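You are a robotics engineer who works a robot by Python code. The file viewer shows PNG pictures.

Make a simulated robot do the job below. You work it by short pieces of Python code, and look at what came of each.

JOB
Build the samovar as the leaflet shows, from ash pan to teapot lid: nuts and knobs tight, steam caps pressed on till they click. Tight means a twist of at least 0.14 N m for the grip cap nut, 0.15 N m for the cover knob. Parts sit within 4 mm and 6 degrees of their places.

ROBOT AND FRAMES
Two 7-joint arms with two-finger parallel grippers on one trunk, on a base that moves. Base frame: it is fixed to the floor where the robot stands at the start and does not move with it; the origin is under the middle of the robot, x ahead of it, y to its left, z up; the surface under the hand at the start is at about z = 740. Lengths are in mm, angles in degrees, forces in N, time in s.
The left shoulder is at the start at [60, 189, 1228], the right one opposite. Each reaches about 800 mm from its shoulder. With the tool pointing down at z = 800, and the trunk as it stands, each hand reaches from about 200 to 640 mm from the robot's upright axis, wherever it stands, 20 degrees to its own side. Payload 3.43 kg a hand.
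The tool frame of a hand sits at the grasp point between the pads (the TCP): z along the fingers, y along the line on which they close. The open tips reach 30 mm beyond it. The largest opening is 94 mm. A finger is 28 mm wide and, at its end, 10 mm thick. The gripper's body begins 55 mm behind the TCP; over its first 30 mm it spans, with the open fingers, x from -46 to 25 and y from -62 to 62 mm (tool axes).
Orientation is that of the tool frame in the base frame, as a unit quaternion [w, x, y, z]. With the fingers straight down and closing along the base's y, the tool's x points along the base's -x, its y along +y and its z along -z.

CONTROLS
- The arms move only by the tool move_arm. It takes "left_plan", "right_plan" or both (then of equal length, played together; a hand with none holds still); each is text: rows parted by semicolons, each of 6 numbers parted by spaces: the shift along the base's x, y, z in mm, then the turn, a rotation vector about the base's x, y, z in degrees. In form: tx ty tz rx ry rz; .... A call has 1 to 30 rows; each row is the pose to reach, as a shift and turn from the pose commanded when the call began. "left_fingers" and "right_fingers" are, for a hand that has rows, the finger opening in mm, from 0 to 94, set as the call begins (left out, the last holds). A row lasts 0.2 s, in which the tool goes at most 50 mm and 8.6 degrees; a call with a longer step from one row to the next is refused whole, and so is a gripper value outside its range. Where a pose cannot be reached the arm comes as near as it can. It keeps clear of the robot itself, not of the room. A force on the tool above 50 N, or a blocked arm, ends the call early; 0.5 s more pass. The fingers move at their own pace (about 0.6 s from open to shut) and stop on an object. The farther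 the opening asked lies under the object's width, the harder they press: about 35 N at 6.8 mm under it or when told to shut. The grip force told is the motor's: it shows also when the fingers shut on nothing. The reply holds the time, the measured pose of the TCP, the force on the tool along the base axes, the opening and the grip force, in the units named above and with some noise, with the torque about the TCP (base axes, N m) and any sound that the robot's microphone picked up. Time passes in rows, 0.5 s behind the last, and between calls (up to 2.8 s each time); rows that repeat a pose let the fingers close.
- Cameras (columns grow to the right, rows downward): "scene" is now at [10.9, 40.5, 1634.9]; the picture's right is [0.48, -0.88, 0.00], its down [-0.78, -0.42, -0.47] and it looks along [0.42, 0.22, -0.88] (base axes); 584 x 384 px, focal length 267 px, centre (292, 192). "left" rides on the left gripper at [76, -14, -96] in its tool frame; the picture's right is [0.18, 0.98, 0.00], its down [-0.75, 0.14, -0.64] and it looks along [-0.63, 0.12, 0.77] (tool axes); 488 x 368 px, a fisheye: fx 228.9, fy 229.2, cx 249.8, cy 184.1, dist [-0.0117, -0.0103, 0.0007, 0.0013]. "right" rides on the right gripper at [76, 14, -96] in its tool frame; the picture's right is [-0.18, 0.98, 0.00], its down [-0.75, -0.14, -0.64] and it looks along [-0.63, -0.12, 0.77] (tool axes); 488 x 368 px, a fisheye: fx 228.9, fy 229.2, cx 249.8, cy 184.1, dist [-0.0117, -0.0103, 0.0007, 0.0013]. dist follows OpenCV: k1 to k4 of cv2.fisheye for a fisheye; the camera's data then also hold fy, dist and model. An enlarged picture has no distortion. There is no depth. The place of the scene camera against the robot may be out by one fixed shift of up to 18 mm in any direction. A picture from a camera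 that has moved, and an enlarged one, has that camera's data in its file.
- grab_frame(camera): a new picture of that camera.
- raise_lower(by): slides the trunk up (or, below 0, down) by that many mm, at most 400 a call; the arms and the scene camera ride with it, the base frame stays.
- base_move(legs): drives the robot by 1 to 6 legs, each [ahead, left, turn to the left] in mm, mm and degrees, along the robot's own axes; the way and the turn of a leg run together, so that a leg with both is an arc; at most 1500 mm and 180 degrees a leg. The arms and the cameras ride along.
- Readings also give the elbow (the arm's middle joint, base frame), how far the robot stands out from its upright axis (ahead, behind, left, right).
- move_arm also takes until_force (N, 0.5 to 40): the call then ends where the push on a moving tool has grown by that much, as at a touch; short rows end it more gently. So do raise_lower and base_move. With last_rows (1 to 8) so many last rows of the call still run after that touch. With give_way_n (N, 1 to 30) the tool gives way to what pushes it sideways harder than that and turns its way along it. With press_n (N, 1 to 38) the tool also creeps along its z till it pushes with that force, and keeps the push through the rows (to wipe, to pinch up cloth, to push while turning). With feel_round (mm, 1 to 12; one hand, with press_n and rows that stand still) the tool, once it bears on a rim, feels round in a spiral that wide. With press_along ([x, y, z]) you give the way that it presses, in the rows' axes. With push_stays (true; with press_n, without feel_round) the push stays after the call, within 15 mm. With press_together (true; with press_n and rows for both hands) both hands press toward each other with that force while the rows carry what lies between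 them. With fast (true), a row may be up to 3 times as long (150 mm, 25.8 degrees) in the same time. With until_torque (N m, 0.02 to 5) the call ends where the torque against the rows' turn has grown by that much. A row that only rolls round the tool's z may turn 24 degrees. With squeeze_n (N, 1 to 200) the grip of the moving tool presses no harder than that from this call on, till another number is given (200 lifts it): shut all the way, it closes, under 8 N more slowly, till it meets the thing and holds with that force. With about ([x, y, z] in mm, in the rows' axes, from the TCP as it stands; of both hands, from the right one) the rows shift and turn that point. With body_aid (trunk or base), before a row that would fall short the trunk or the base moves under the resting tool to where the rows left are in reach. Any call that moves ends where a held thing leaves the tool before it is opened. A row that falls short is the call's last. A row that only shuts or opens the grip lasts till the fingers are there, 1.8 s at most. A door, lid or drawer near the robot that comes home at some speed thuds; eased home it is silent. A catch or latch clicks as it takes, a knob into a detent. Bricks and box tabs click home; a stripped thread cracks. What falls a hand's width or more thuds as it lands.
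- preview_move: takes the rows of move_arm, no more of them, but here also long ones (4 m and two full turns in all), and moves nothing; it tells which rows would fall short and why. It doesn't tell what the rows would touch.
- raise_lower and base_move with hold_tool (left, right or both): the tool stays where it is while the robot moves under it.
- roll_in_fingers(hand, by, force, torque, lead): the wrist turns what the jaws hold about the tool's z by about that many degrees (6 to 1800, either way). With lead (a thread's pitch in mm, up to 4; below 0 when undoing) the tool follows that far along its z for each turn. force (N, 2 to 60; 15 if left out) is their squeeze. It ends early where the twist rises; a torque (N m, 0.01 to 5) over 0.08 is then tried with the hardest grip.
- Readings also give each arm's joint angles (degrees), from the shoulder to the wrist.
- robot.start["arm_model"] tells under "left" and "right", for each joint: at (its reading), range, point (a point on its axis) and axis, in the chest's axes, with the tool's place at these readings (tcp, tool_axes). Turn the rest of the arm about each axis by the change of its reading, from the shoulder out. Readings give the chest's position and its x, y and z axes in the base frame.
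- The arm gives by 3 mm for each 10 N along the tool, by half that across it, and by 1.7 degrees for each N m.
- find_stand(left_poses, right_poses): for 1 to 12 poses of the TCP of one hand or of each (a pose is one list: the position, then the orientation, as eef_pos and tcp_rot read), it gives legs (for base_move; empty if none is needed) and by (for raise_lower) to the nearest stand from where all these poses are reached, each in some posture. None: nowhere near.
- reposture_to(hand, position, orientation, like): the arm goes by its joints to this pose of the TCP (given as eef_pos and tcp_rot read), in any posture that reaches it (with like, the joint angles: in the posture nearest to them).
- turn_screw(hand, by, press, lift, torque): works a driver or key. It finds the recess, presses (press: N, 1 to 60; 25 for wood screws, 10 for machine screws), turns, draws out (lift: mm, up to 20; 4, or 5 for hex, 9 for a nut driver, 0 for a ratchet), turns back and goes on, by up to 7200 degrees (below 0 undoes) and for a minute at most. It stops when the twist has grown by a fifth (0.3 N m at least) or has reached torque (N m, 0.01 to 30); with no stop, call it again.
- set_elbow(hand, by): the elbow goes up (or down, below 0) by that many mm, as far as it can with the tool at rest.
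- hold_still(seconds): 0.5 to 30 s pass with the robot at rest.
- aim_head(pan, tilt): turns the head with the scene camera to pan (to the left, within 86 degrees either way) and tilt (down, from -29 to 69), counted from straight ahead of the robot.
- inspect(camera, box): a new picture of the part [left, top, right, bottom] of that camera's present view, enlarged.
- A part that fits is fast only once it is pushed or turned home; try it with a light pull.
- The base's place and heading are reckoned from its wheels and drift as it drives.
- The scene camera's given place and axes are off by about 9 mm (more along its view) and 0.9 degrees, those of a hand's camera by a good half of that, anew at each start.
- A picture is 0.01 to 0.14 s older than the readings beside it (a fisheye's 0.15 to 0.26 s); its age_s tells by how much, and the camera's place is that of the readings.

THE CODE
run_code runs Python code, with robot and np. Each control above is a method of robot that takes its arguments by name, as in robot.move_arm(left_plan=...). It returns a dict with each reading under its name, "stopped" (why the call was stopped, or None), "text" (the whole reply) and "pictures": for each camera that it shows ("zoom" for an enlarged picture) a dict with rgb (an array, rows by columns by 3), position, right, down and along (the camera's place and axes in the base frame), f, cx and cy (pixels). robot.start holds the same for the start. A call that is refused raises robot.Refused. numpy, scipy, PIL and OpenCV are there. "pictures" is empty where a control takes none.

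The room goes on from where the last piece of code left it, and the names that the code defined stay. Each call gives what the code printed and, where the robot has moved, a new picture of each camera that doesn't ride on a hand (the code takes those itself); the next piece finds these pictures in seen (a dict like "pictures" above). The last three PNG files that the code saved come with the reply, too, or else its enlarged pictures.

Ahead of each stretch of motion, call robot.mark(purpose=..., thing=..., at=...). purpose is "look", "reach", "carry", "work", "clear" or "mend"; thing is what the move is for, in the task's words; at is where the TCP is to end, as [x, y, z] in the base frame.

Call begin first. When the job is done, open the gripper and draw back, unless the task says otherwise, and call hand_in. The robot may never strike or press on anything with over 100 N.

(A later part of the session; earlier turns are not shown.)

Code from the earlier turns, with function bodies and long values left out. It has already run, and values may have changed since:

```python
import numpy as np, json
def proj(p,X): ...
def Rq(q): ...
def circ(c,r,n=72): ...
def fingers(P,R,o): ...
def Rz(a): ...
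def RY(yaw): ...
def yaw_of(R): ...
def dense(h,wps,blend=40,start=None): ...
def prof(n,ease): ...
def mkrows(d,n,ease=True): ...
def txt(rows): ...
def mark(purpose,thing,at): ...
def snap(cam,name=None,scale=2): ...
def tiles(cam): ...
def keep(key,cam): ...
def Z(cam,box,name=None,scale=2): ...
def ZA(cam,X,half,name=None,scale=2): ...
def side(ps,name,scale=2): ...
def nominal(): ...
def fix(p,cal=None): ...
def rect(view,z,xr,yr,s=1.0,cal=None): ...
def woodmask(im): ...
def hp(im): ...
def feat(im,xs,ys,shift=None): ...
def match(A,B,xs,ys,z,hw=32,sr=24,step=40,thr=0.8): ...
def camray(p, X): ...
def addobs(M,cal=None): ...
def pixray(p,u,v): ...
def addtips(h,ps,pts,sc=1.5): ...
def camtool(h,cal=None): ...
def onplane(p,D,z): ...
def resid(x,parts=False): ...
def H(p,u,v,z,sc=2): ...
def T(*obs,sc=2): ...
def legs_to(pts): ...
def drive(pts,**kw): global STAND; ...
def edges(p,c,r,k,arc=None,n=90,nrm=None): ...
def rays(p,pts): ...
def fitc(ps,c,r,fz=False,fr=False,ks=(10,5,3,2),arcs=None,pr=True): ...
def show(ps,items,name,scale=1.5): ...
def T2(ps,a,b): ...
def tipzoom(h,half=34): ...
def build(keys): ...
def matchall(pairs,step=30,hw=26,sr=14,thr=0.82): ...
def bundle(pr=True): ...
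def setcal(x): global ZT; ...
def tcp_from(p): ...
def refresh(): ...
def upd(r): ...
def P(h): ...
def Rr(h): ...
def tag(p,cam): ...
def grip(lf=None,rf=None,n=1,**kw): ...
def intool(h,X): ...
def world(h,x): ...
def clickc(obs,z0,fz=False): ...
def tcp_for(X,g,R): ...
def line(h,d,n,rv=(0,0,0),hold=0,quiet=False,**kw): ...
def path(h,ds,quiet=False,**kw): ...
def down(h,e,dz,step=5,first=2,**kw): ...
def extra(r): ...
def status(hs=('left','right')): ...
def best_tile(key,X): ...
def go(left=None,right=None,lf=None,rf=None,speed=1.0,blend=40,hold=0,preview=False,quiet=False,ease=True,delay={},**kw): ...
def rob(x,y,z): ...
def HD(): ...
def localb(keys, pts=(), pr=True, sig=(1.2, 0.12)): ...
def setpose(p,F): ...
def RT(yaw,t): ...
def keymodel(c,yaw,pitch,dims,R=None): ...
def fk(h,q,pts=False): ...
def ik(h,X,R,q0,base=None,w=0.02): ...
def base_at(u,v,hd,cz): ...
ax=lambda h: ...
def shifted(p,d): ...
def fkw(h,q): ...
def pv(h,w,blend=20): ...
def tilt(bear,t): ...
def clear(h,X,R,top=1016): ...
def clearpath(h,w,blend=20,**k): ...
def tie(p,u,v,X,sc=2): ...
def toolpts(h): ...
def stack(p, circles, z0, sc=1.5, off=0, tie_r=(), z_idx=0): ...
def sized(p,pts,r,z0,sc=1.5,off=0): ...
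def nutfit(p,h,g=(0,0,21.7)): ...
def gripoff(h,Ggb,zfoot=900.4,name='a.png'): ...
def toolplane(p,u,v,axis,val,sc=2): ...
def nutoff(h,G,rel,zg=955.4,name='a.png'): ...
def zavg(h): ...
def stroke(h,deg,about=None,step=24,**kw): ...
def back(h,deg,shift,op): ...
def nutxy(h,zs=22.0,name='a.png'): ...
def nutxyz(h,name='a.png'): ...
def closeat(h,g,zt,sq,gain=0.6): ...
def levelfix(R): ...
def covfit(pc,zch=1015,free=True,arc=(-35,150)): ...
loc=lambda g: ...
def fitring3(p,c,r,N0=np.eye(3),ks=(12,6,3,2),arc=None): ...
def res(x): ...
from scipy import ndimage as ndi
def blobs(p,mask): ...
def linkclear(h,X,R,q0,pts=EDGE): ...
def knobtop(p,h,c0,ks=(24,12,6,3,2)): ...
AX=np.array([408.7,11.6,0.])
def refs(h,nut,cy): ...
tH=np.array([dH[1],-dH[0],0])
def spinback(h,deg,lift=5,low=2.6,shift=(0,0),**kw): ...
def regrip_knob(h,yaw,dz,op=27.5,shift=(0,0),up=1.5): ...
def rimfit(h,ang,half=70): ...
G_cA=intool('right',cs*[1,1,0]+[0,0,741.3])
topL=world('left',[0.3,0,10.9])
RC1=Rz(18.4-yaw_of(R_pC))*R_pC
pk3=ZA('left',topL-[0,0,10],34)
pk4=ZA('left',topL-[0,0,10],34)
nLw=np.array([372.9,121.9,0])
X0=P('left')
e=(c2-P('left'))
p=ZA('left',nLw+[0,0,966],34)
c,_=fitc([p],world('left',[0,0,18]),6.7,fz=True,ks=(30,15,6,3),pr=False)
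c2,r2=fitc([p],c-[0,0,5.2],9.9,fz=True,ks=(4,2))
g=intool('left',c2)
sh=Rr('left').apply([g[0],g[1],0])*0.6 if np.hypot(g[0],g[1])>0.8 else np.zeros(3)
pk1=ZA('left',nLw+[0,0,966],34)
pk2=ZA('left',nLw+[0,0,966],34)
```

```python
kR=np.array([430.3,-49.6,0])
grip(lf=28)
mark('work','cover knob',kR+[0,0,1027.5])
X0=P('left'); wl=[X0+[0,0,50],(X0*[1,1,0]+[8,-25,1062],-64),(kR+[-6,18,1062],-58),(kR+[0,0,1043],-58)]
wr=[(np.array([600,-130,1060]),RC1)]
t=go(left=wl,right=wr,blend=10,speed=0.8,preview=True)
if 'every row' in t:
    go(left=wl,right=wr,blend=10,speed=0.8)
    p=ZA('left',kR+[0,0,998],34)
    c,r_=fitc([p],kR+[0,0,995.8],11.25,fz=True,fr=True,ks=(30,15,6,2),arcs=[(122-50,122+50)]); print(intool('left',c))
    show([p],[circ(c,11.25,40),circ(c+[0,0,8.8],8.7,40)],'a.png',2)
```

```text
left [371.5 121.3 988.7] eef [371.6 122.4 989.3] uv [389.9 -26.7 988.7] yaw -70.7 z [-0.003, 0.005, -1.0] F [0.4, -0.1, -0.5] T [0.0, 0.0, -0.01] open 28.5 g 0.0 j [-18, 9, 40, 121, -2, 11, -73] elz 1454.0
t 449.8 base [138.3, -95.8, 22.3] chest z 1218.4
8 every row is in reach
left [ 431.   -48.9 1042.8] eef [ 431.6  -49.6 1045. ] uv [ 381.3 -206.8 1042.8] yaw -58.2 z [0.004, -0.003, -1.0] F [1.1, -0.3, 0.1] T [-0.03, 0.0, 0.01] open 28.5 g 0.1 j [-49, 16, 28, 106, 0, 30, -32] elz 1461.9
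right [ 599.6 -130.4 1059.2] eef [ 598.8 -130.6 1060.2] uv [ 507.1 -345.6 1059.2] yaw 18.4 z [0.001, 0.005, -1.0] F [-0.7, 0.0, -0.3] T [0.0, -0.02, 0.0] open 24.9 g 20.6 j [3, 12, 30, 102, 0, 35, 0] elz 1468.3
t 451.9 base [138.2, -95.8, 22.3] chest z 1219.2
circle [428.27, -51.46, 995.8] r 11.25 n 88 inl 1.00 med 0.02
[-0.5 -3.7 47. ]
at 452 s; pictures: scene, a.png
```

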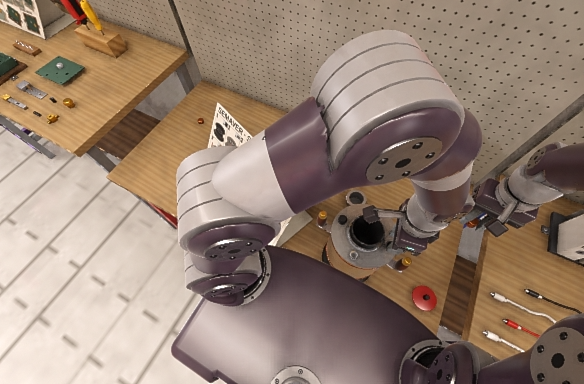

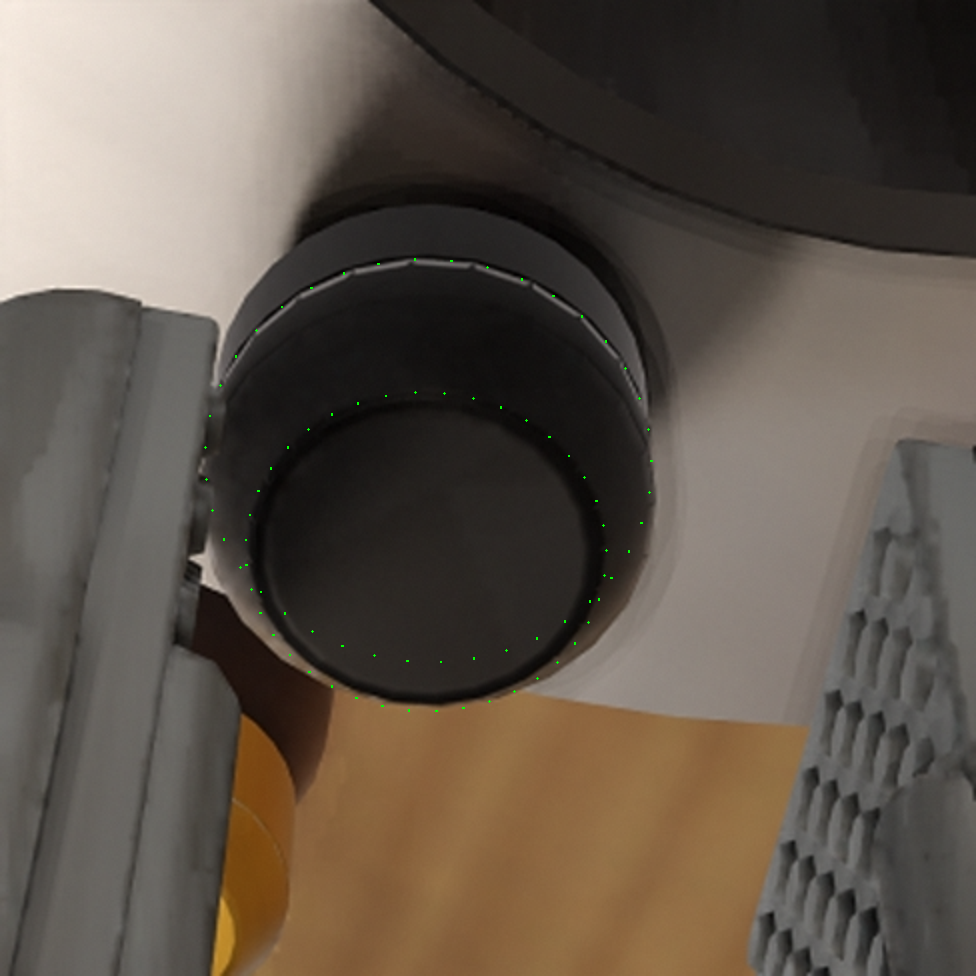

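```python
e=(c-P('left')); down('left',e*0.75,16.8,step=4.2,first=1,until_force=6)
p=ZA('left',kR+[0,0,998],34); c,r_=fitc([p],world('left',[0,0,zavg('left')-995.8]),11.25,fz=True,fr=True,ks=(30,15,6,2),arcs=[(122-45,122+45)]); g=intool('left',c); print(g)
sh=Rr('left').apply([g[0],g[1],0])*0.6 if np.hypot(g[0],g[1])>0.8 else np.zeros(3); sh[2]=0
if np.hypot(g[0],g[1])<2.5:
    path('left',[sh]*4,left_fingers=0,squeeze_n=32)
    pk1=ZA('left',kR+[0,0,998],34)
    r=line('left',[0,0,0],2,rv=(0,0,-3))
    pk2=ZA('left',kR+[0,0,998],34); side([pk1,pk2],'a.png',2)
```

```text
left [ 430.1  -51.1 1024.7] eef [ 431.9  -51.  1026.9] uv [ 379.7 -208.6 1024.7] yaw -58.4 z [0.003, -0.005, -1.0] F [0.0, 0.3, 0.2] T [0.01, 0.0, 0.01] open 28.5 g 0.1 j [-49, 17, 29, 106, 0, 28, -32] elz 1455.1
t 453.1 base [138.3, -95.8, 22.3] chest z 1219.2
circle [429.32, -48.93, 994.68] r 11.25 n 90 inl 1.00 med 0.02
[ 2.5  0.5 30. ]
at 453 s; pictures: scene, 1388_zoom.png
```

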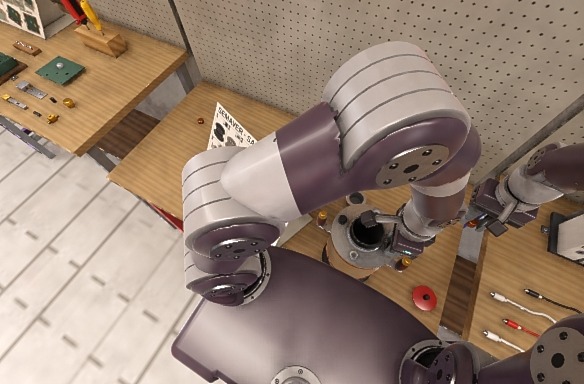

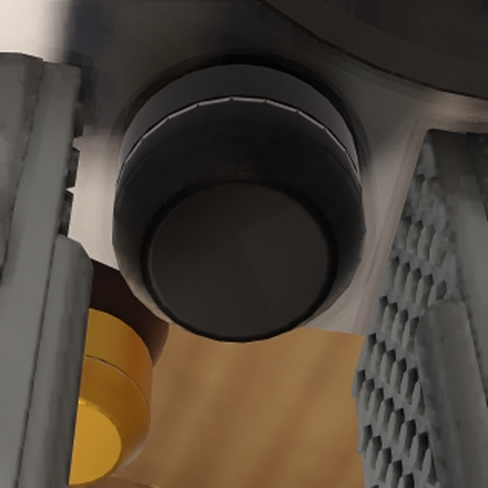

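```python
grip(lf=0,squeeze_n=32)
pk1=ZA('left',kR+[0,0,998],34)
r=line('left',[0,0,0],2,rv=(0,0,-3),about=[float(v) for v in Rr('left').apply([2.5,0,0])])
pk2=ZA('left',kR+[0,0,998],34); side([pk1,pk2],'a.png',2)
```

```text
left [ 430.1  -51.3 1024.8] eef [ 431.8  -51.1 1027. ] uv [ 379.6 -208.7 1024.8] yaw -58.4 z [0.003, -0.005, -1.0] F [3.2, 0.1, 0.2] T [-0.03, -0.02, 0.02] open 20.9 g 35.0 j [-49, 17, 29, 106, 0, 27, -32] elz 1454.5
t 453.7 base [138.3, -95.8, 22.3] chest z 1219.1
left [ 429.2  -52.7 1026.3] eef [ 431.8  -51.  1027. ] uv [ 378.2 -209.6 1026.3] yaw -60.8 z [0.001, -0.005, -1.0] F [-2.1, -1.1, 0.4] T [-0.05, 0.0, 0.17] open 20.9 g 35.9 j [-49, 18, 29, 106, 0, 28, -34] elz 1454.7
t 454.6 base [138.2, -95.8, 22.3] chest z 1219.2
at 455 s; pictures: scene, a.png
```

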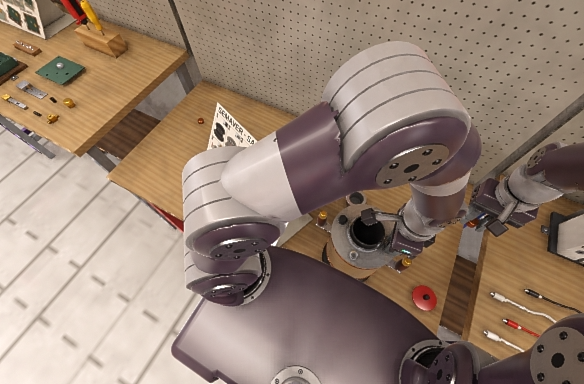

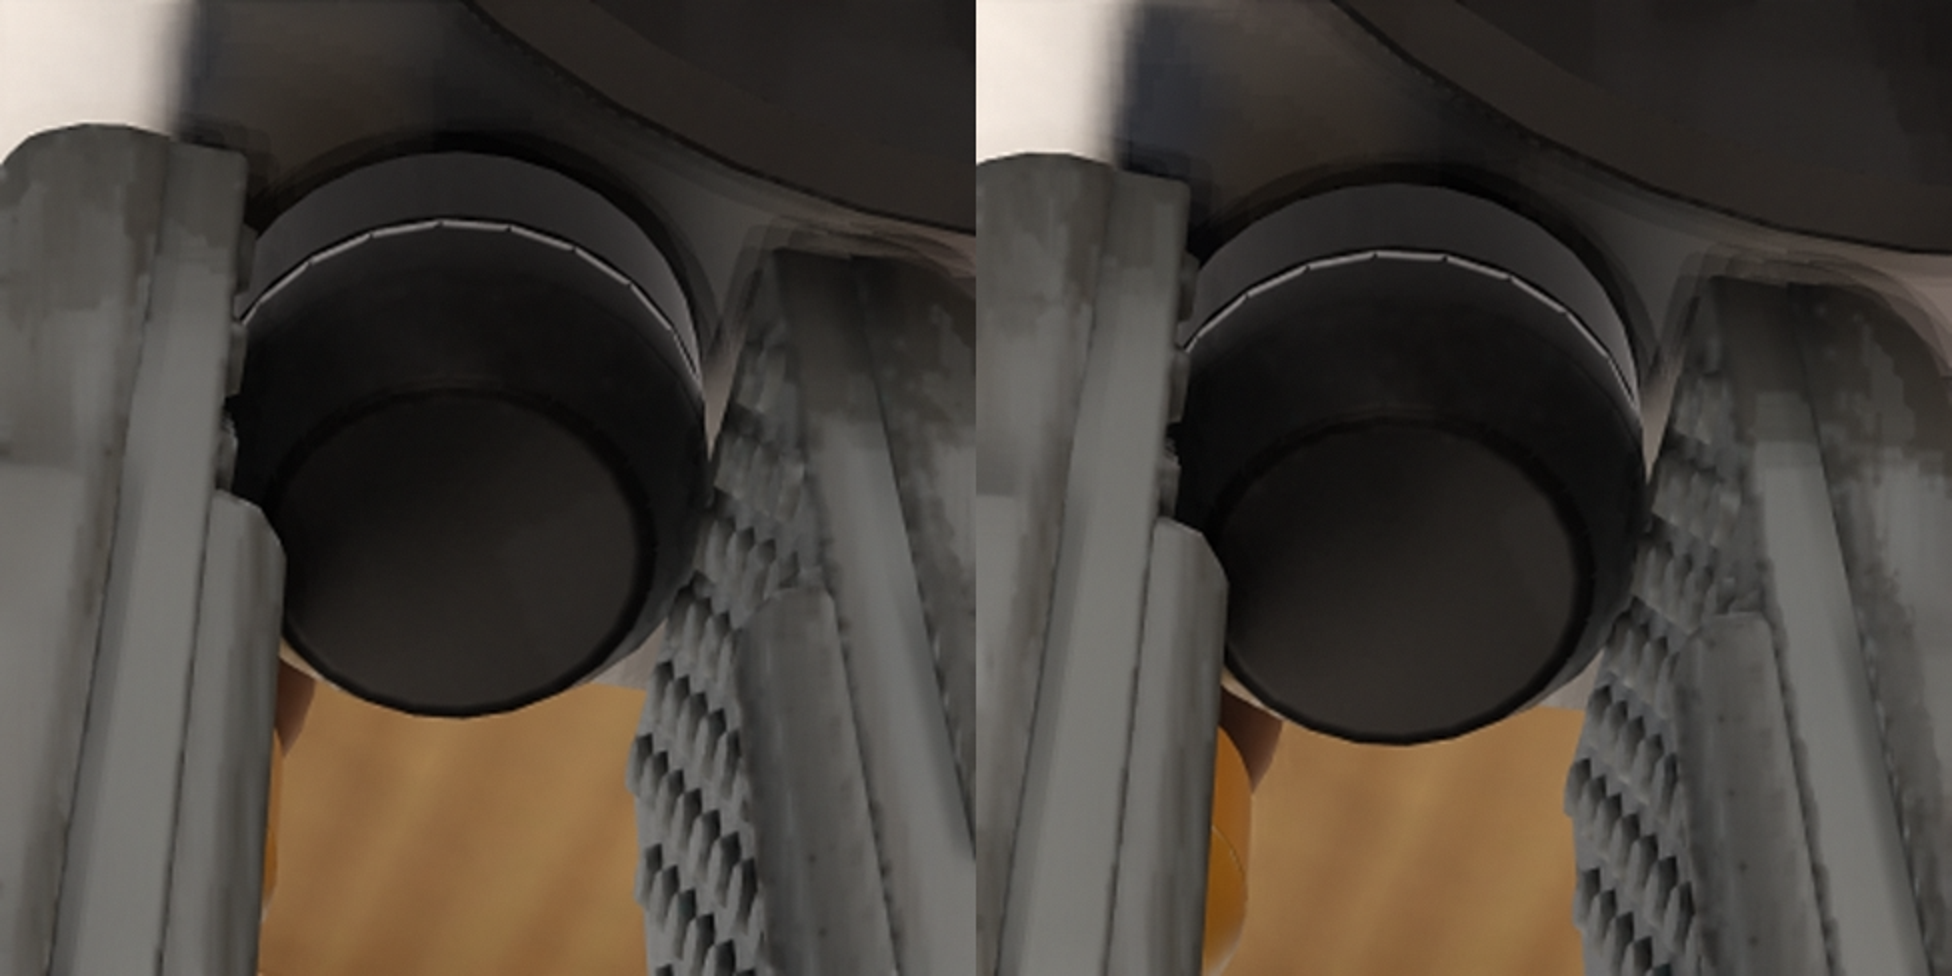

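```python
r=line('left',[0,0,0],2,rv=(0,0,-4),about=[float(v) for v in Rr('left').apply([2.5,0,0])])
```

```text
left [ 428.5  -51.7 1025.8] eef [ 429.1  -50.8 1026.4] uv [ 377.9 -208.4 1025.8] yaw -64.9 z [0.0, -0.001, -1.0] F [-3.1, -1.2, 0.4] T [-0.13, 0.04, 0.23] open 20.9 g 35.0 j [-49, 17, 29, 106, 0, 28, -38] elz 1454.7
t 455.4 base [138.2, -95.8, 22.3] chest z 1219.1
at 455 s; pictures: scene
```

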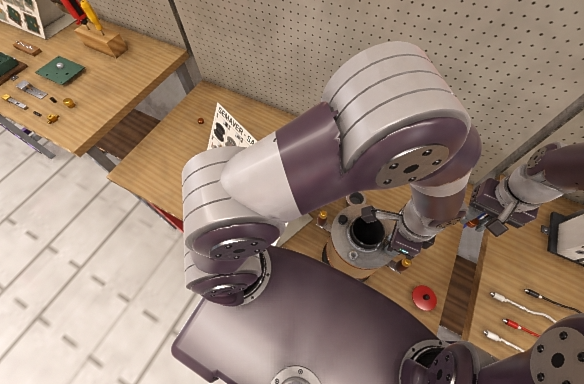

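```python
mark('clear','cover knob',rob(310,270,1100))
grip(lf=28)
vB=AX+63.8*tH+[0,0,995.5]; vF=AX-63.8*tH+[0,0,995.5]
XC=tcp_for(vB+[0,0,18],G_cA,RC1)
wl=[P('left')+[0,0,38],(np.array([400,20,1085]),-75),(rob(310,270,1100),-110)]
wr=[XC+[45,-35,20],XC+[10,-5,12],XC]
t=go(left=wl,right=wr,blend=20,delay={'right':5},preview=True)
if 'every row' in t:
    mark('carry','steam cap',XC-[0,0,28])
    go(left=wl,right=wr,blend=20,delay={'right':5})
    p=ZA('right',vB+[0,0,10],48,'a.png'); nS9=ZA('scene',[408,10,990],45,'b.png')
```

```text
left [ 429.2  -52.3 1027.3] eef [ 430.9  -51.7 1028. ] uv [ 378.4 -209.3 1027.3] yaw -65.3 z [0.006, -0.008, -1.0] F [-1.4, -0.3, -0.5] T [0.01, -0.01, 0.03] open 27.8 g 0.0 j [-49, 17, 29, 106, 0, 27, -39] elz 1456.0
t 456.1 base [138.3, -95.7, 22.3] chest z 1219.2
11 every row is in reach
left [ 320.8  272.1 1101.1] eef [ 321.3  271.5 1102.8] uv [ 399.4  132.1 1101.1] yaw -110.2 z [0.0, -0.0, -1.0] F [-0.4, -0.4, 0.5] T [0.02, 0.01, 0.03] open 27.8 g 0.1 j [17, -4, 27, 124, 0, 33, -150] elz 1517.1
right [ 467.5   27.3 1049.7] eef [ 465.6   28.1 1049.8] uv [ 443.7 -149.8 1049.7] yaw 18.3 z [0.001, 0.003, -1.0] F [-0.5, -0.4, -0.5] T [0.02, -0.02, -0.02] open 24.9 g 20.4 j [-31, 12, 32, 104, 0, 31, 35] elz 1469.5
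t 459.5 base [138.3, -95.8, 22.3] chest z 1222.2
at 460 s; pictures: scene, a.png, b.png
```

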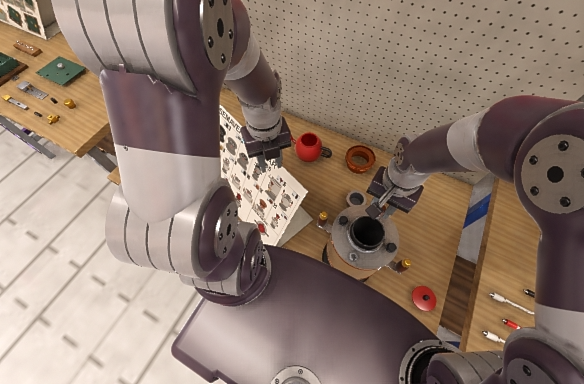

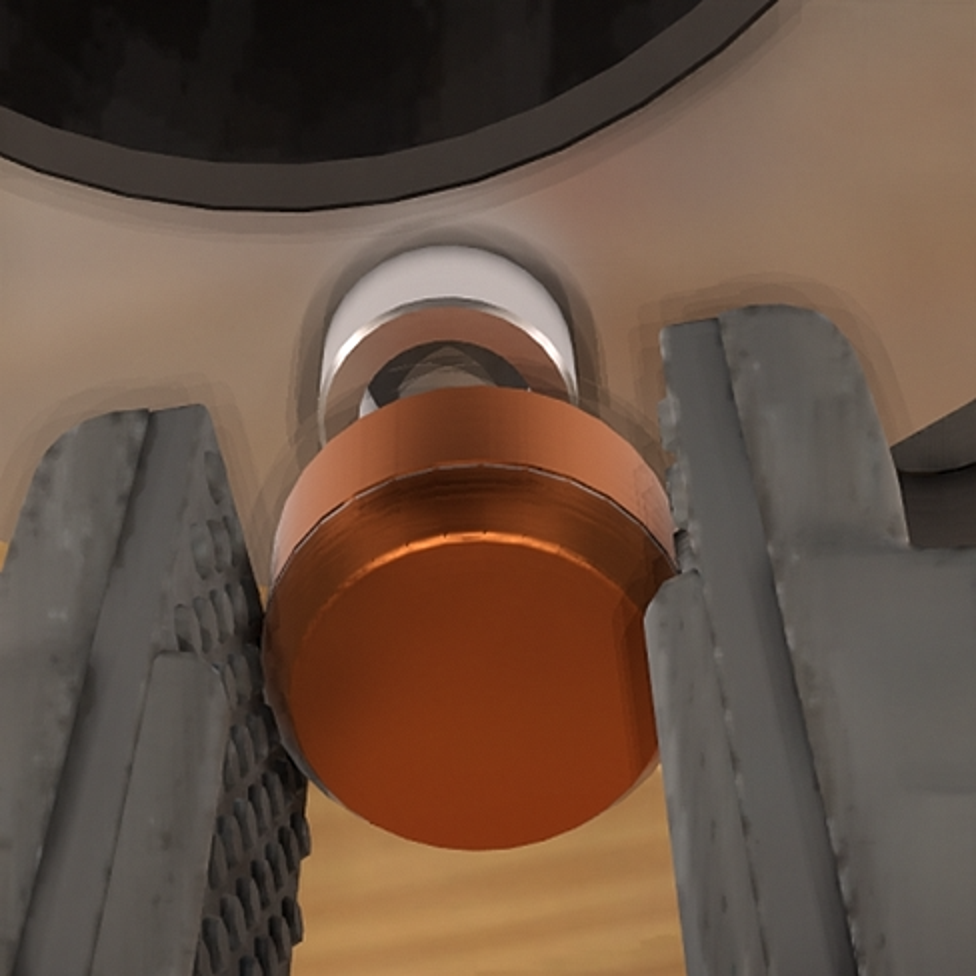

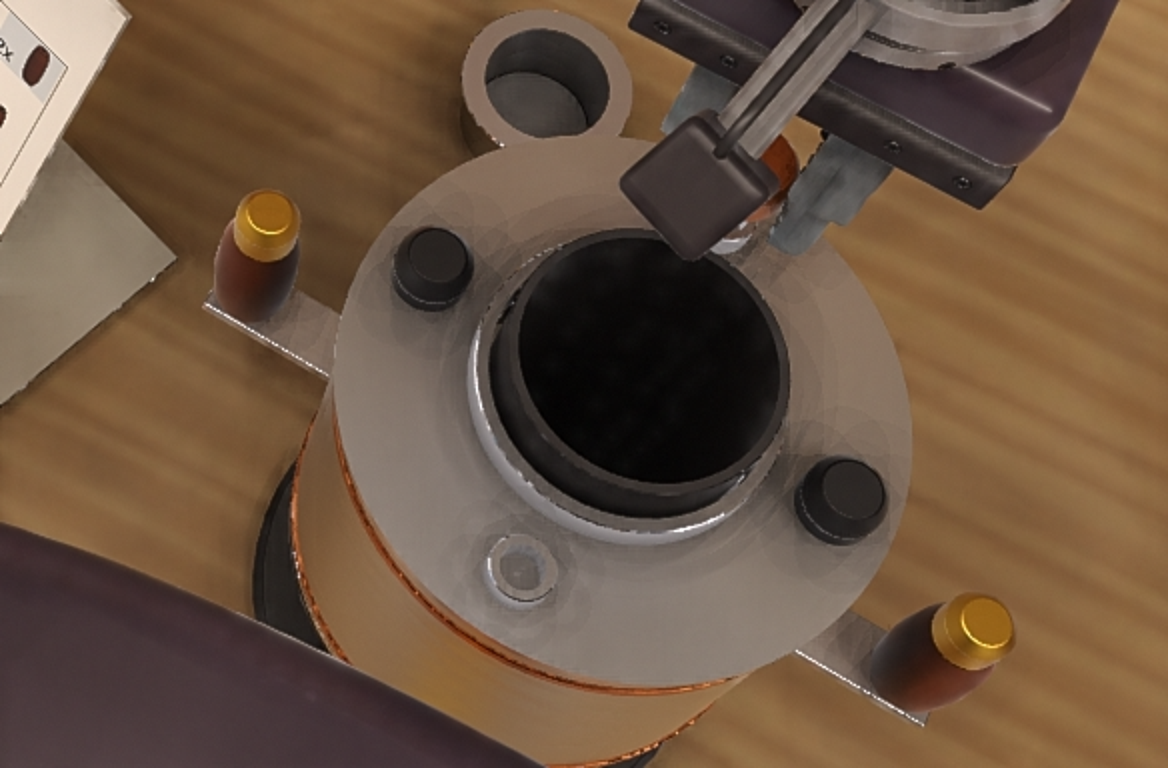

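```python
def chimfit(h):
    pw_=ZA(h,AX+[0,0,1015],110)
    c,_=fitc([pw_],AX+[0,0,1015],35.7,fz=True,fr=True,ks=(12,6,3),pr=False); c,_=fitc([pw_],c,35.7,fr=True,ks=(2,2)); return c,pw_
chh,pw_=chimfit('right')
dz=chh[2]-1015
xv=stack(p,[[(325,350),(345,300),(390,260),(445,245),(500,255),(550,295),(574,350)],[(320,410),(338,355),(385,313),(448,297),(510,310),(558,350),(579,400)]],983.3+dz,sc=2,tie_r=[(0,1)])
vi,ri=fitc([p],[xv[0],xv[1],xv[4]],6.35,fz=True,fr=True,ks=(4,2),arcs=[(130,270)])
cb=world('right',G_cA); cs,rs=fitc([p],cb+[0,0,9.9],13.0,fz=True,fr=True,ks=(8,4,2),arcs=[(150,250)]); c0_,r0_=fitc([p],cs-[0,0,9.9],13.0,fz=True,fr=True,ks=(4,2),arcs=[(150,250)])
print('cap',intool('right',c0_),'vent-cap',vi-c0_, 'vent radius from axis',np.hypot(*(vi-chh)[:2]))
relV=vi-chh
show([p,pw_],[circ(vi,6.35,30),circ(vi,xv[3],30),circ(cs,13,40),circ(c0_,13,40),circ(chh,35.7)],'a.png',2)
```

```text
circle [409.75, 10.81, 1015.75] r 35.70 n 44 inl 0.82 med 0.17
stack [470.95, 26.6, 984.05, 9.39, 993.04, 9.39] err 0.1
circle [471.13, 26.51, 993.04] r 6.35 n 90 inl 1.00 med 0.03
circle [469.84, 28.23, 1025.97] r 13.00 n 81 inl 1.00 med 0.16
circle [469.88, 28.21, 1016.07] r 13.00 n 90 inl 1.00 med 0.02
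cap [-2.5  0.  33.6] vent-cap [  1.3  -1.7 -23. ] vent radius from axis 63.36296237445809
at 460 s; pictures: a.png
```

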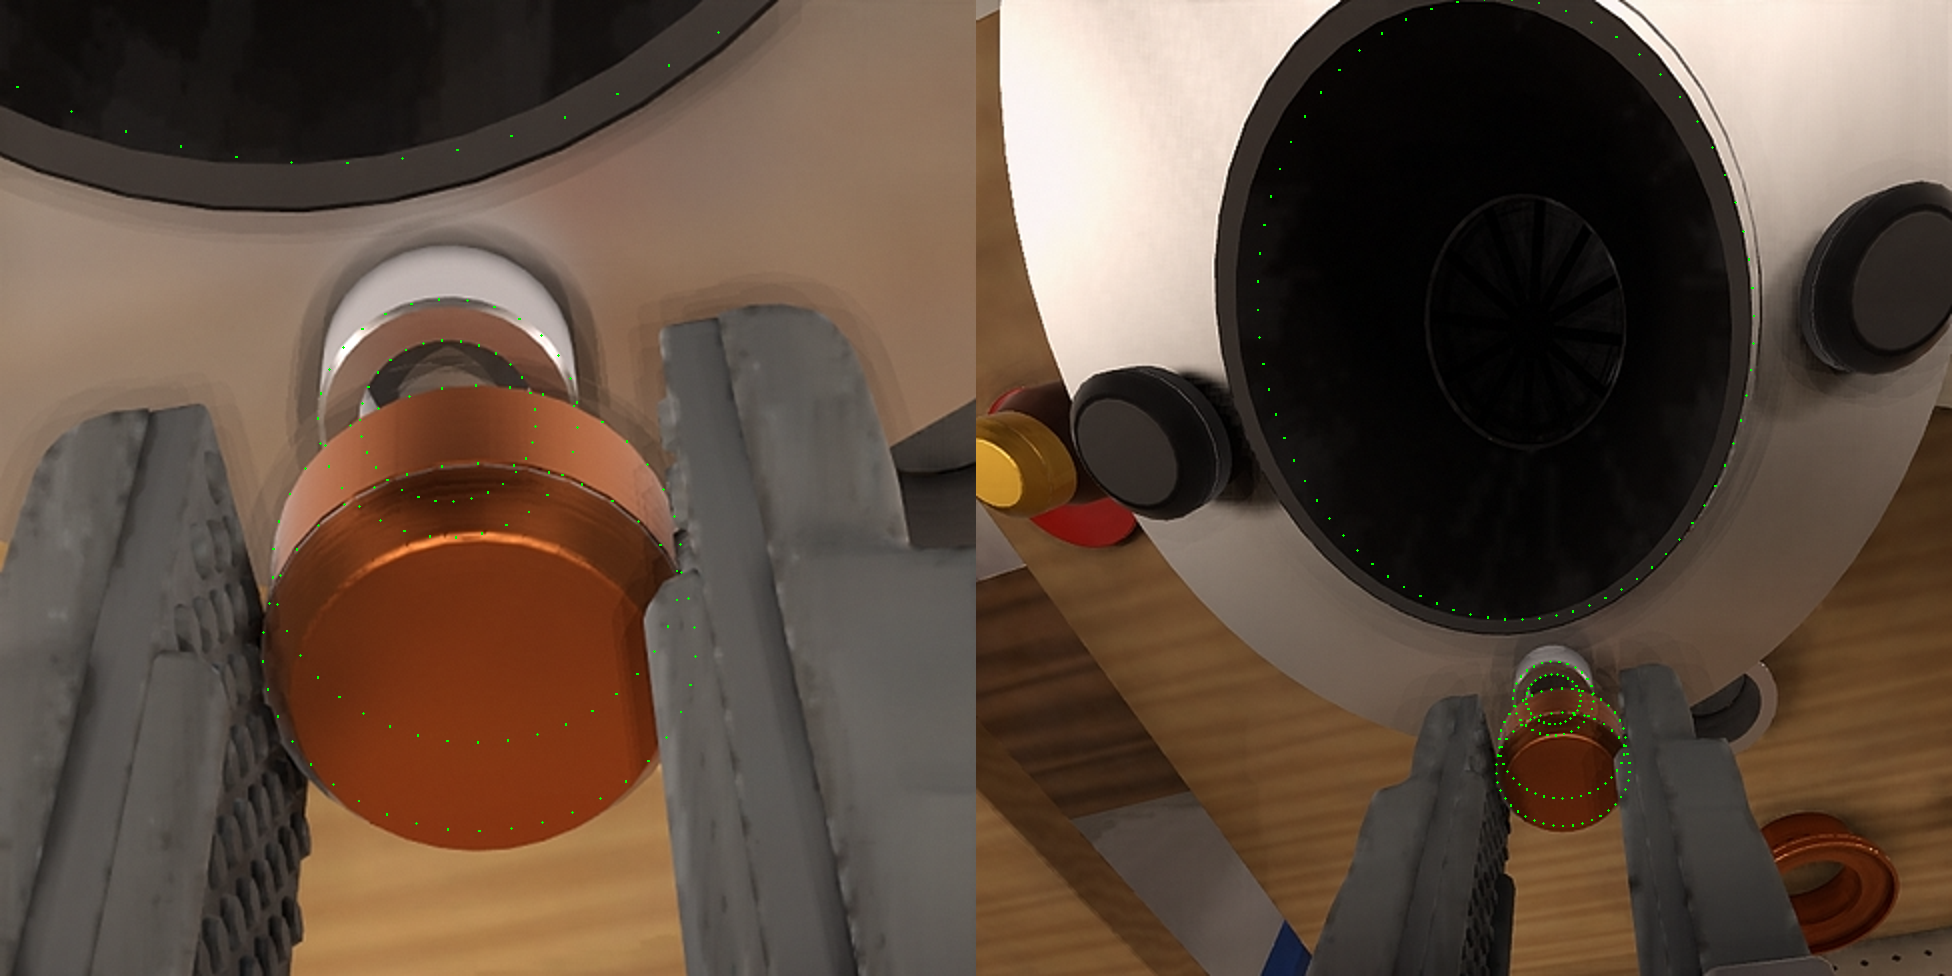

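```python
def chimfit(h,c0=None):
    pw_=ZA(h,AX+[0,0,1015],110); cy=yaw_of(Rr(h))
    g=pw_['rgb'].astype(float).mean(2); m=ndi.binary_opening(g<75,iterations=2); l,n=ndi.label(m)
    u0=proj(fix(pw_),AX+[0,0,1015]+20*np.array([np.cos(np.radians(cy)),np.sin(np.radians(cy)),0]))[0]
    c=AX+[0,0,1015] if c0 is None else np.array(c0)
    best=None
    for dx in (-3,0,3):
        for dy in (-3,0,3):
            c1,_=fitc([pw_],c+[dx,dy,0],38.8,fz=True,fr=True,ks=(12,5,2),arcs=[(cy-110,cy+110)],pr=False)
            c1,_=fitc([pw_],c1,38.8,fr=True,ks=(3,2),arcs=[(cy-110,cy+110)],pr=False)
            s=0
            for r in (38.8,35.7):
                O,d=rays(pw_,edges(pw_,c1,r,2,(cy-110,cy+110))); X=O+d*((c1[2]-O[2])/d[:,2])[:,None]; s+=np.sum(np.abs(np.hypot(*(X-c1)[:,:2].T)-r)<0.25)
            if best is None or s>best[0]: best=(s,c1)
    print('chimney',np.round(best[1],2),best[0]); return best[1],pw_
chh,pw_=chimfit('right'); dz=chh[2]-1015
vi,ri=fitc([p],H(p,450,421,992.3+dz),6.35,fz=True,fr=True,ks=(4,2),arcs=[(130,270)])
relV=vi-chh; print('vent-cap',vi-c0_,np.hypot(*relV[:2]))
show([pw_],[circ(chh,38.8),circ(chh,35.7)],'a.png',2)
```

```text
chimney [ 410.4    7.8 1014.7] 156
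circle [471.58, 26.57, 992.04] r 6.35 n 90 inl 1.00 med 0.02
vent-cap [  1.7  -1.6 -24. ] 63.95766742102248
at 460 s; pictures: a.png
```

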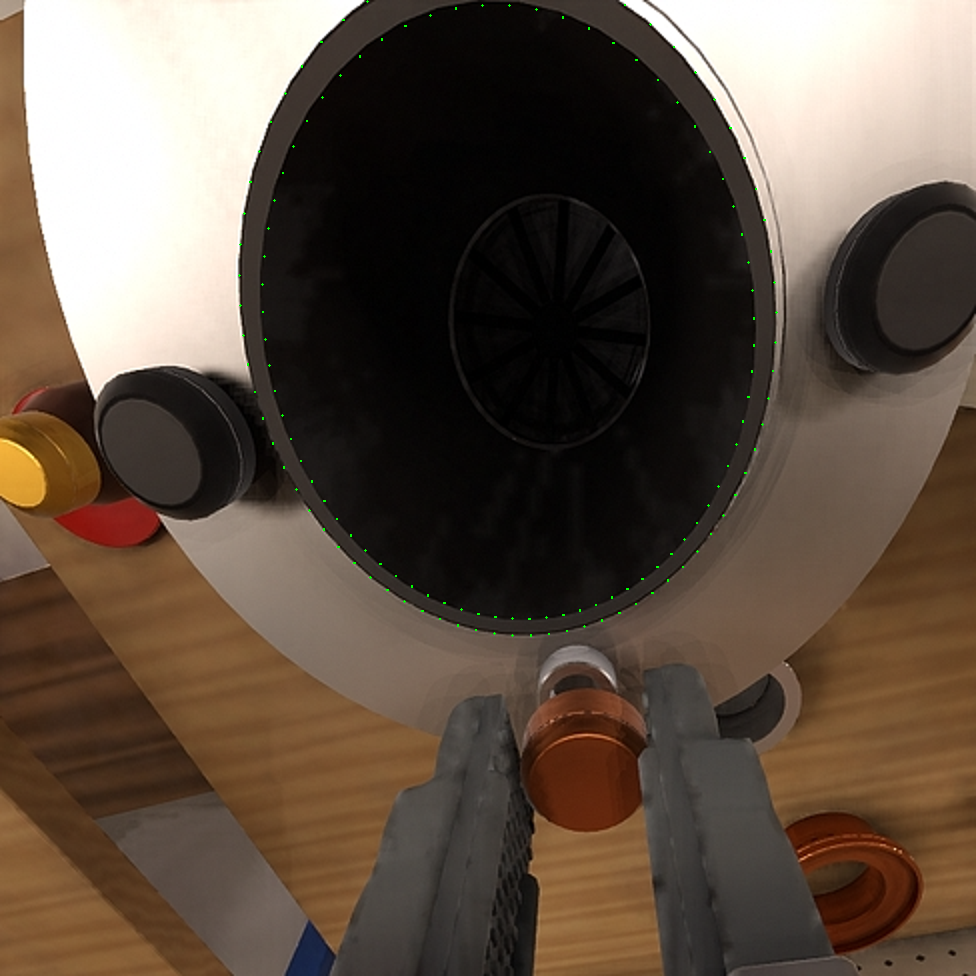

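```python
G_cA=intool('right',c0_)
down('right',[1.5,-1.4],21,step=7,first=2)
chh,pw_=chimfit('right',chh); e=chh+relV-world('right',G_cA); print('vent-cap',e)
p=ZA('right',vB+[0,0,4],44,'a.png')
```

```text
right [ 467.7   30.3 1029.7] eef [ 467.    30.9 1029.4] uv [ 445.  -147.1 1029.7] yaw 18.3 z [0.002, 0.004, -1.0] F [0.2, 0.3, -0.8] T [0.0, 0.01, 0.01] open 24.9 g 20.2 j [-31, 14, 34, 103, 0, 28, 35] elz 1456.9
t 460.5 base [138.3, -95.8, 22.3] chest z 1222.2
chimney [ 410.     9.8 1013.1] 151
vent-cap [ 1.  -2.6 -5.7]
at 460 s; pictures: scene, a.png
```

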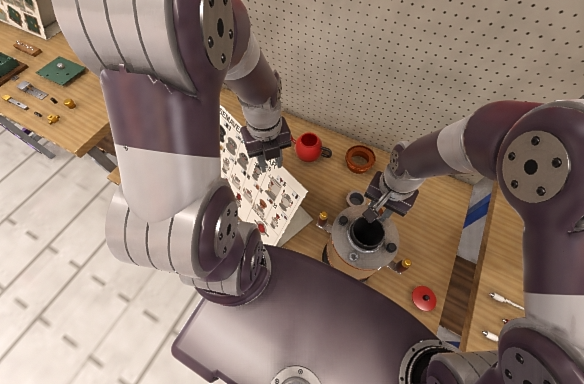

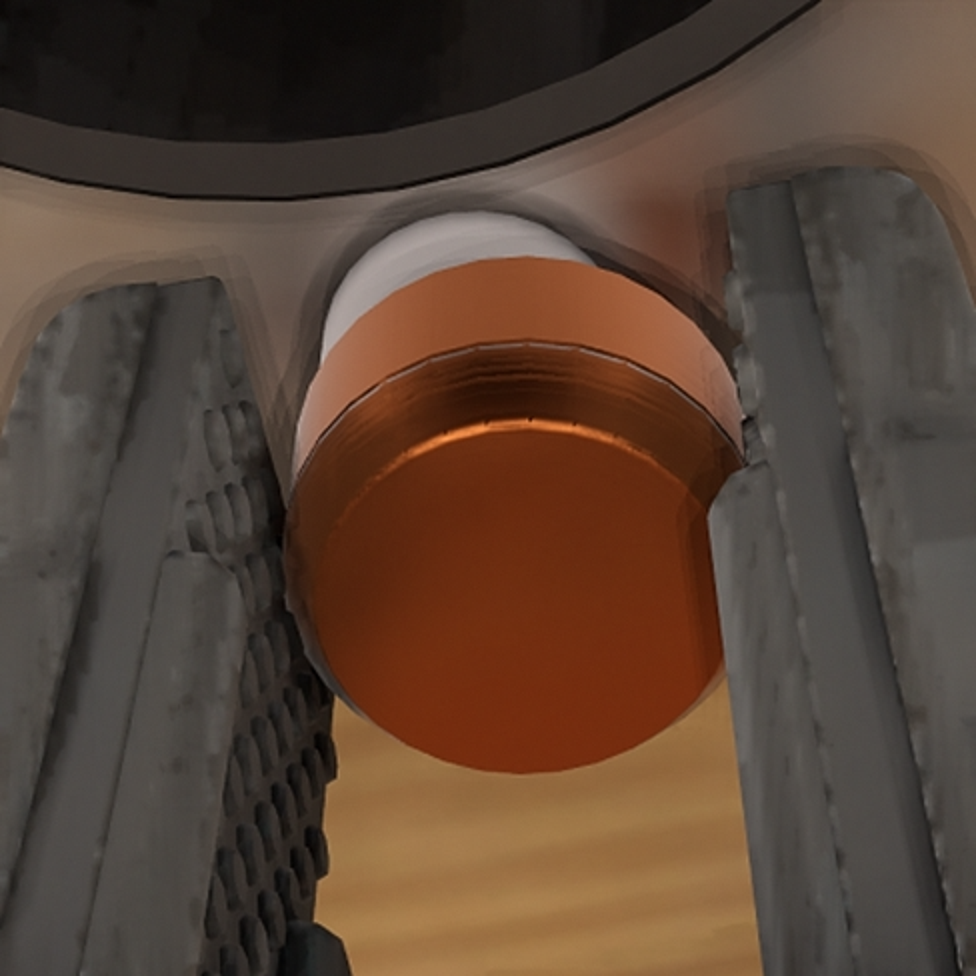

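```python
path('right',[[0.5,-1.2,-1],[0.9,-2.3,-2.5]])
chh,pw_=chimfit('right',chh); e=chh+relV-world('right',G_cA); print('vent-cap',e)
p=ZA('right',vB+[0,0,4],44,'a.png')
```

```text
right [ 468.5   25.9 1025.7] eef [ 468.5   27.5 1025.6] uv [ 444.1 -151.4 1025.7] yaw 18.3 z [0.0, 0.004, -1.0] F [-0.2, 1.2, -0.3] T [-0.01, 0.01, 0.01] open 24.9 g 20.6 j [-31, 14, 34, 104, 0, 27, 35] elz 1457.8
t 461.3 base [138.3, -95.8, 22.3] chest z 1222.2
chimney [ 409.8    8.  1013.7] 159
vent-cap [ 0.  -0.1 -1. ]
at 461 s; pictures: scene, a.png
```

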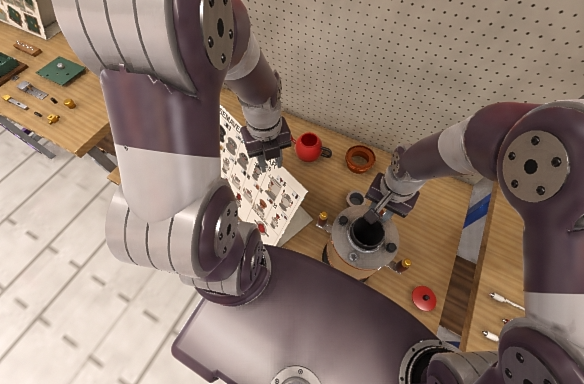

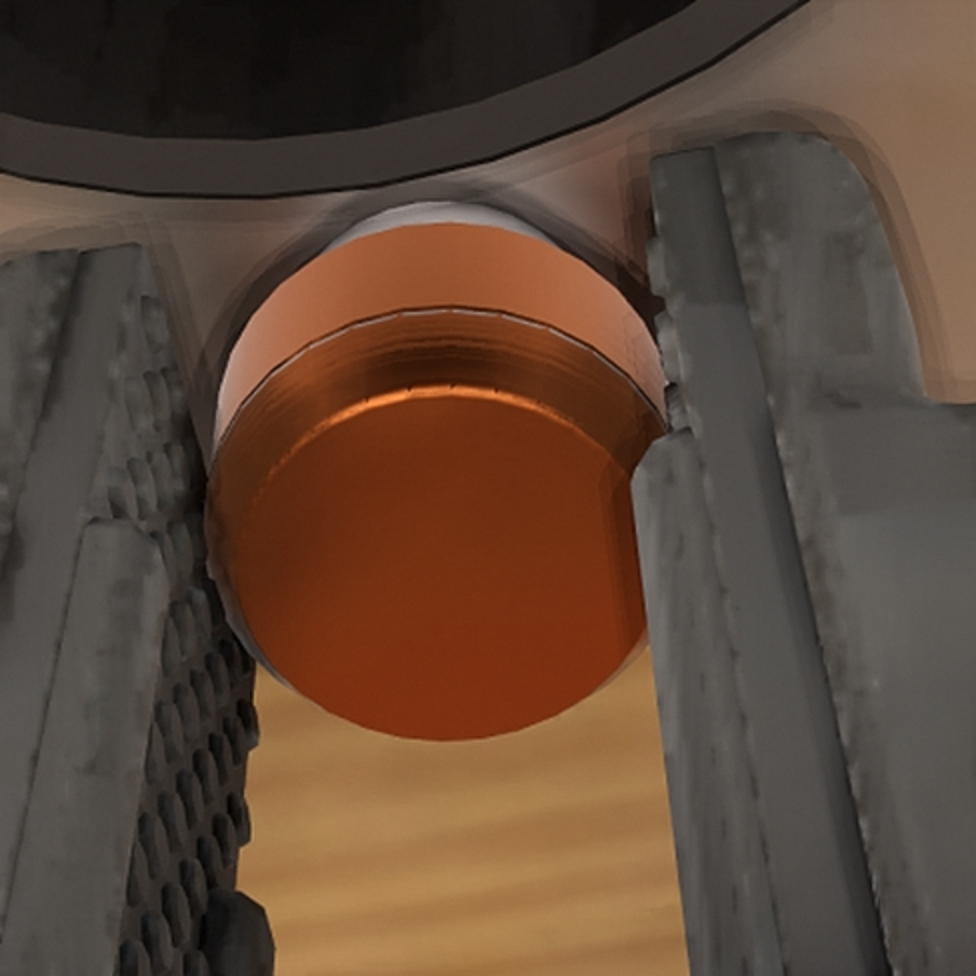

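```python
mark('work','steam cap',P('right')-[0,0,9])
z0=zavg('right')
r=down('right',[0,0],12,step=2,until_force=5,squeeze_n=34)
print(zavg('right')-z0)
chh,pw_=chimfit('right',chh); e=chh+relV-world('right',G_cA); print('vent-cap',e)
p=ZA('right',vB+[0,0,0],44,'a.png')
```

```text
>> stopped in row 6 (right hand): the force on the tool changed by as much as was asked; the commanded pose now lies on the row's line, as far along as the tool got
right [ 469.4   27.5 1019.4] eef [ 468.2   27.9 1017.6] uv [ 445.5 -150.4 1019.4] yaw 18.2 z [0.002, 0.001, -1.0] F [0.5, -0.5, -0.6] T [-0.03, 0.01, 0.02] open 25.0 g 33.7 j [-31, 16, 35, 103, 0, 26, 35] elz 1449.4
t 462.9 base [138.3, -95.8, 22.3] chest z 1222.2
-7.159358660640464
chimney [ 410.8    9.1 1015.9] 147
vent-cap [ 0.  -0.4  7.4]
at 463 s; pictures: scene, a.png
```

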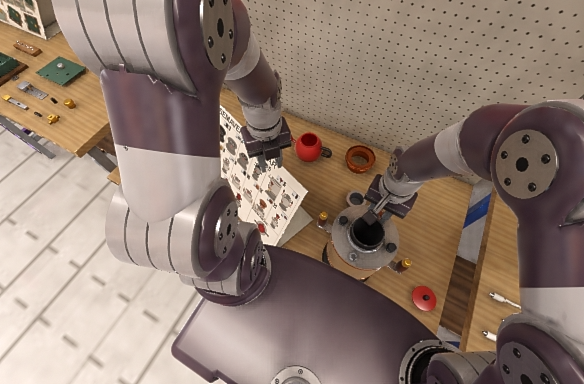

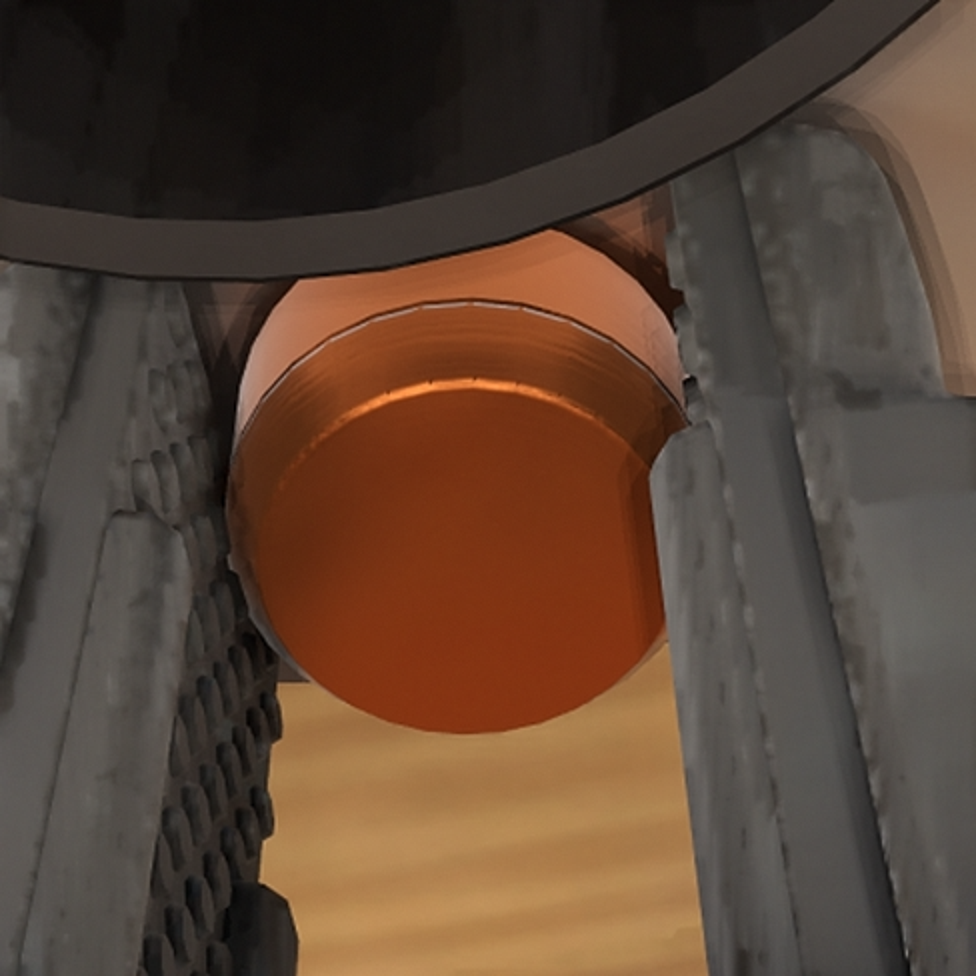

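```python
z0=zavg('right')
r=down('right',[0,0],12,step=2,until_force=22)
print(zavg('right')-z0); print([l for l in r['text'].split('\n') if 'sound' in l or 'click' in l])
chh,pw_=chimfit('right',chh); e=chh+relV-world('right',G_cA); print('vent-cap',e)
p=ZA('right',vB+[0,0,0],44,'a.png')
```

```text
>> heard: snap | stopped in row 6 (right hand): the force on the tool changed by as much as was asked; the commanded pose now lies on the row's line, as far along as the tool got
right [ 468.4   26.9 1016.2] eef [ 467.6   27.6 1016. ] uv [ 444.4 -150.5 1016.2] yaw 18.1 z [0.009, 0.001, -1.0] F [-0.8, -0.7, 0.1] T [-0.02, 0.02, -0.01] open 24.9 g 33.4 j [-31, 16, 35, 103, 0, 26, 36] elz 1448.4
t 464.9 base [138.2, -95.7, 22.3] chest z 1222.0
-2.3807739484950616
[]
chimney [ 409.9    8.8 1015.2] 147
vent-cap [-0.  -0.1  9.9]
at 465 s; pictures: scene, a.png
```

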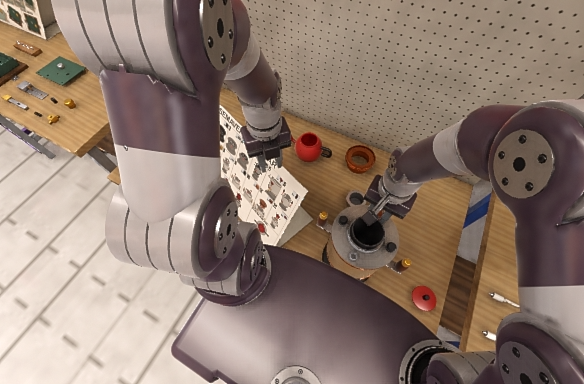

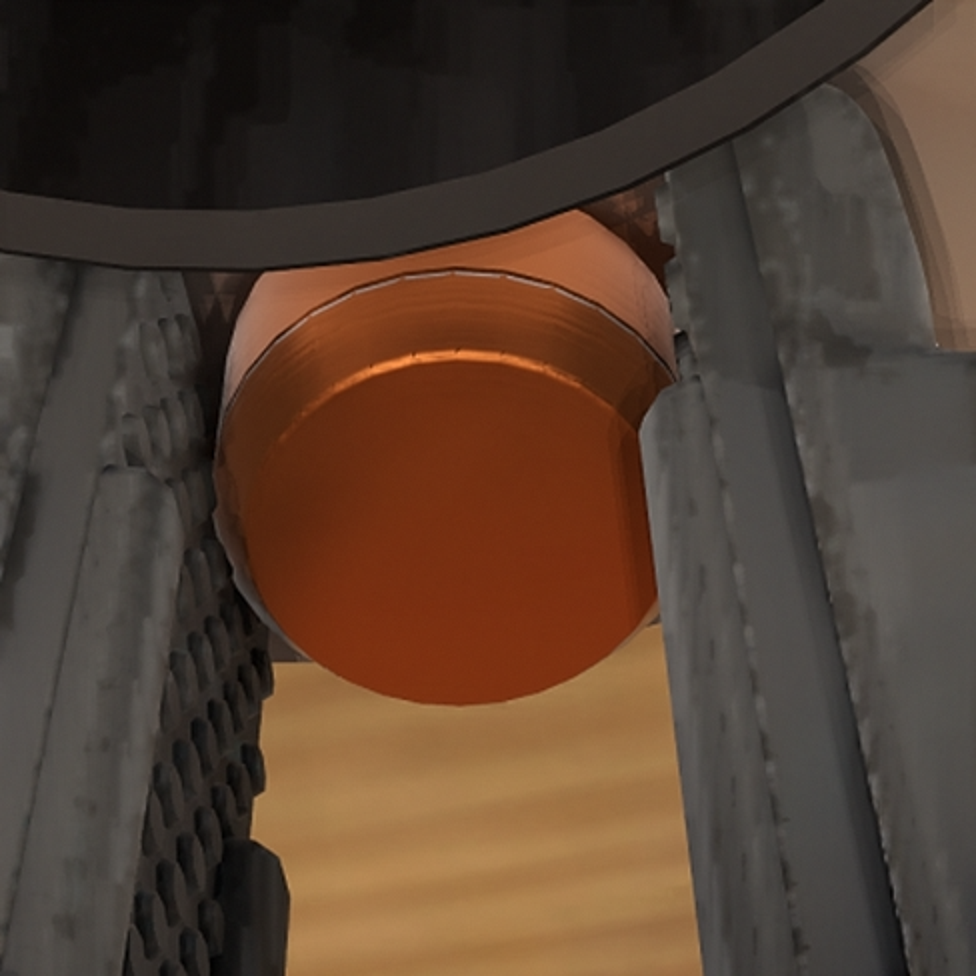

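```python
z0=zavg('right')
r=line('right',[0,0,4],4,until_force=3); print(zavg('right')-z0)
```

```text
>> stopped in row 2 (right hand): the force on the tool changed by as much as was asked; the commanded pose now lies on the row's line, as far along as the tool got
right [ 468.3   27.1 1016.2] eef [ 467.6   27.9 1016. ] uv [ 444.4 -150.3 1016.2] yaw 18.1 z [0.009, 0.002, -1.0] F [0.2, 0.4, -1.3] T [0.0, 0.03, -0.01] open 24.9 g 34.1 j [-31, 16, 35, 103, 0, 25, 36] elz 1448.4
t 465.7 base [138.3, -95.7, 22.3] chest z 1222.2
0.007677643598299255
at 466 s; pictures: scene
```

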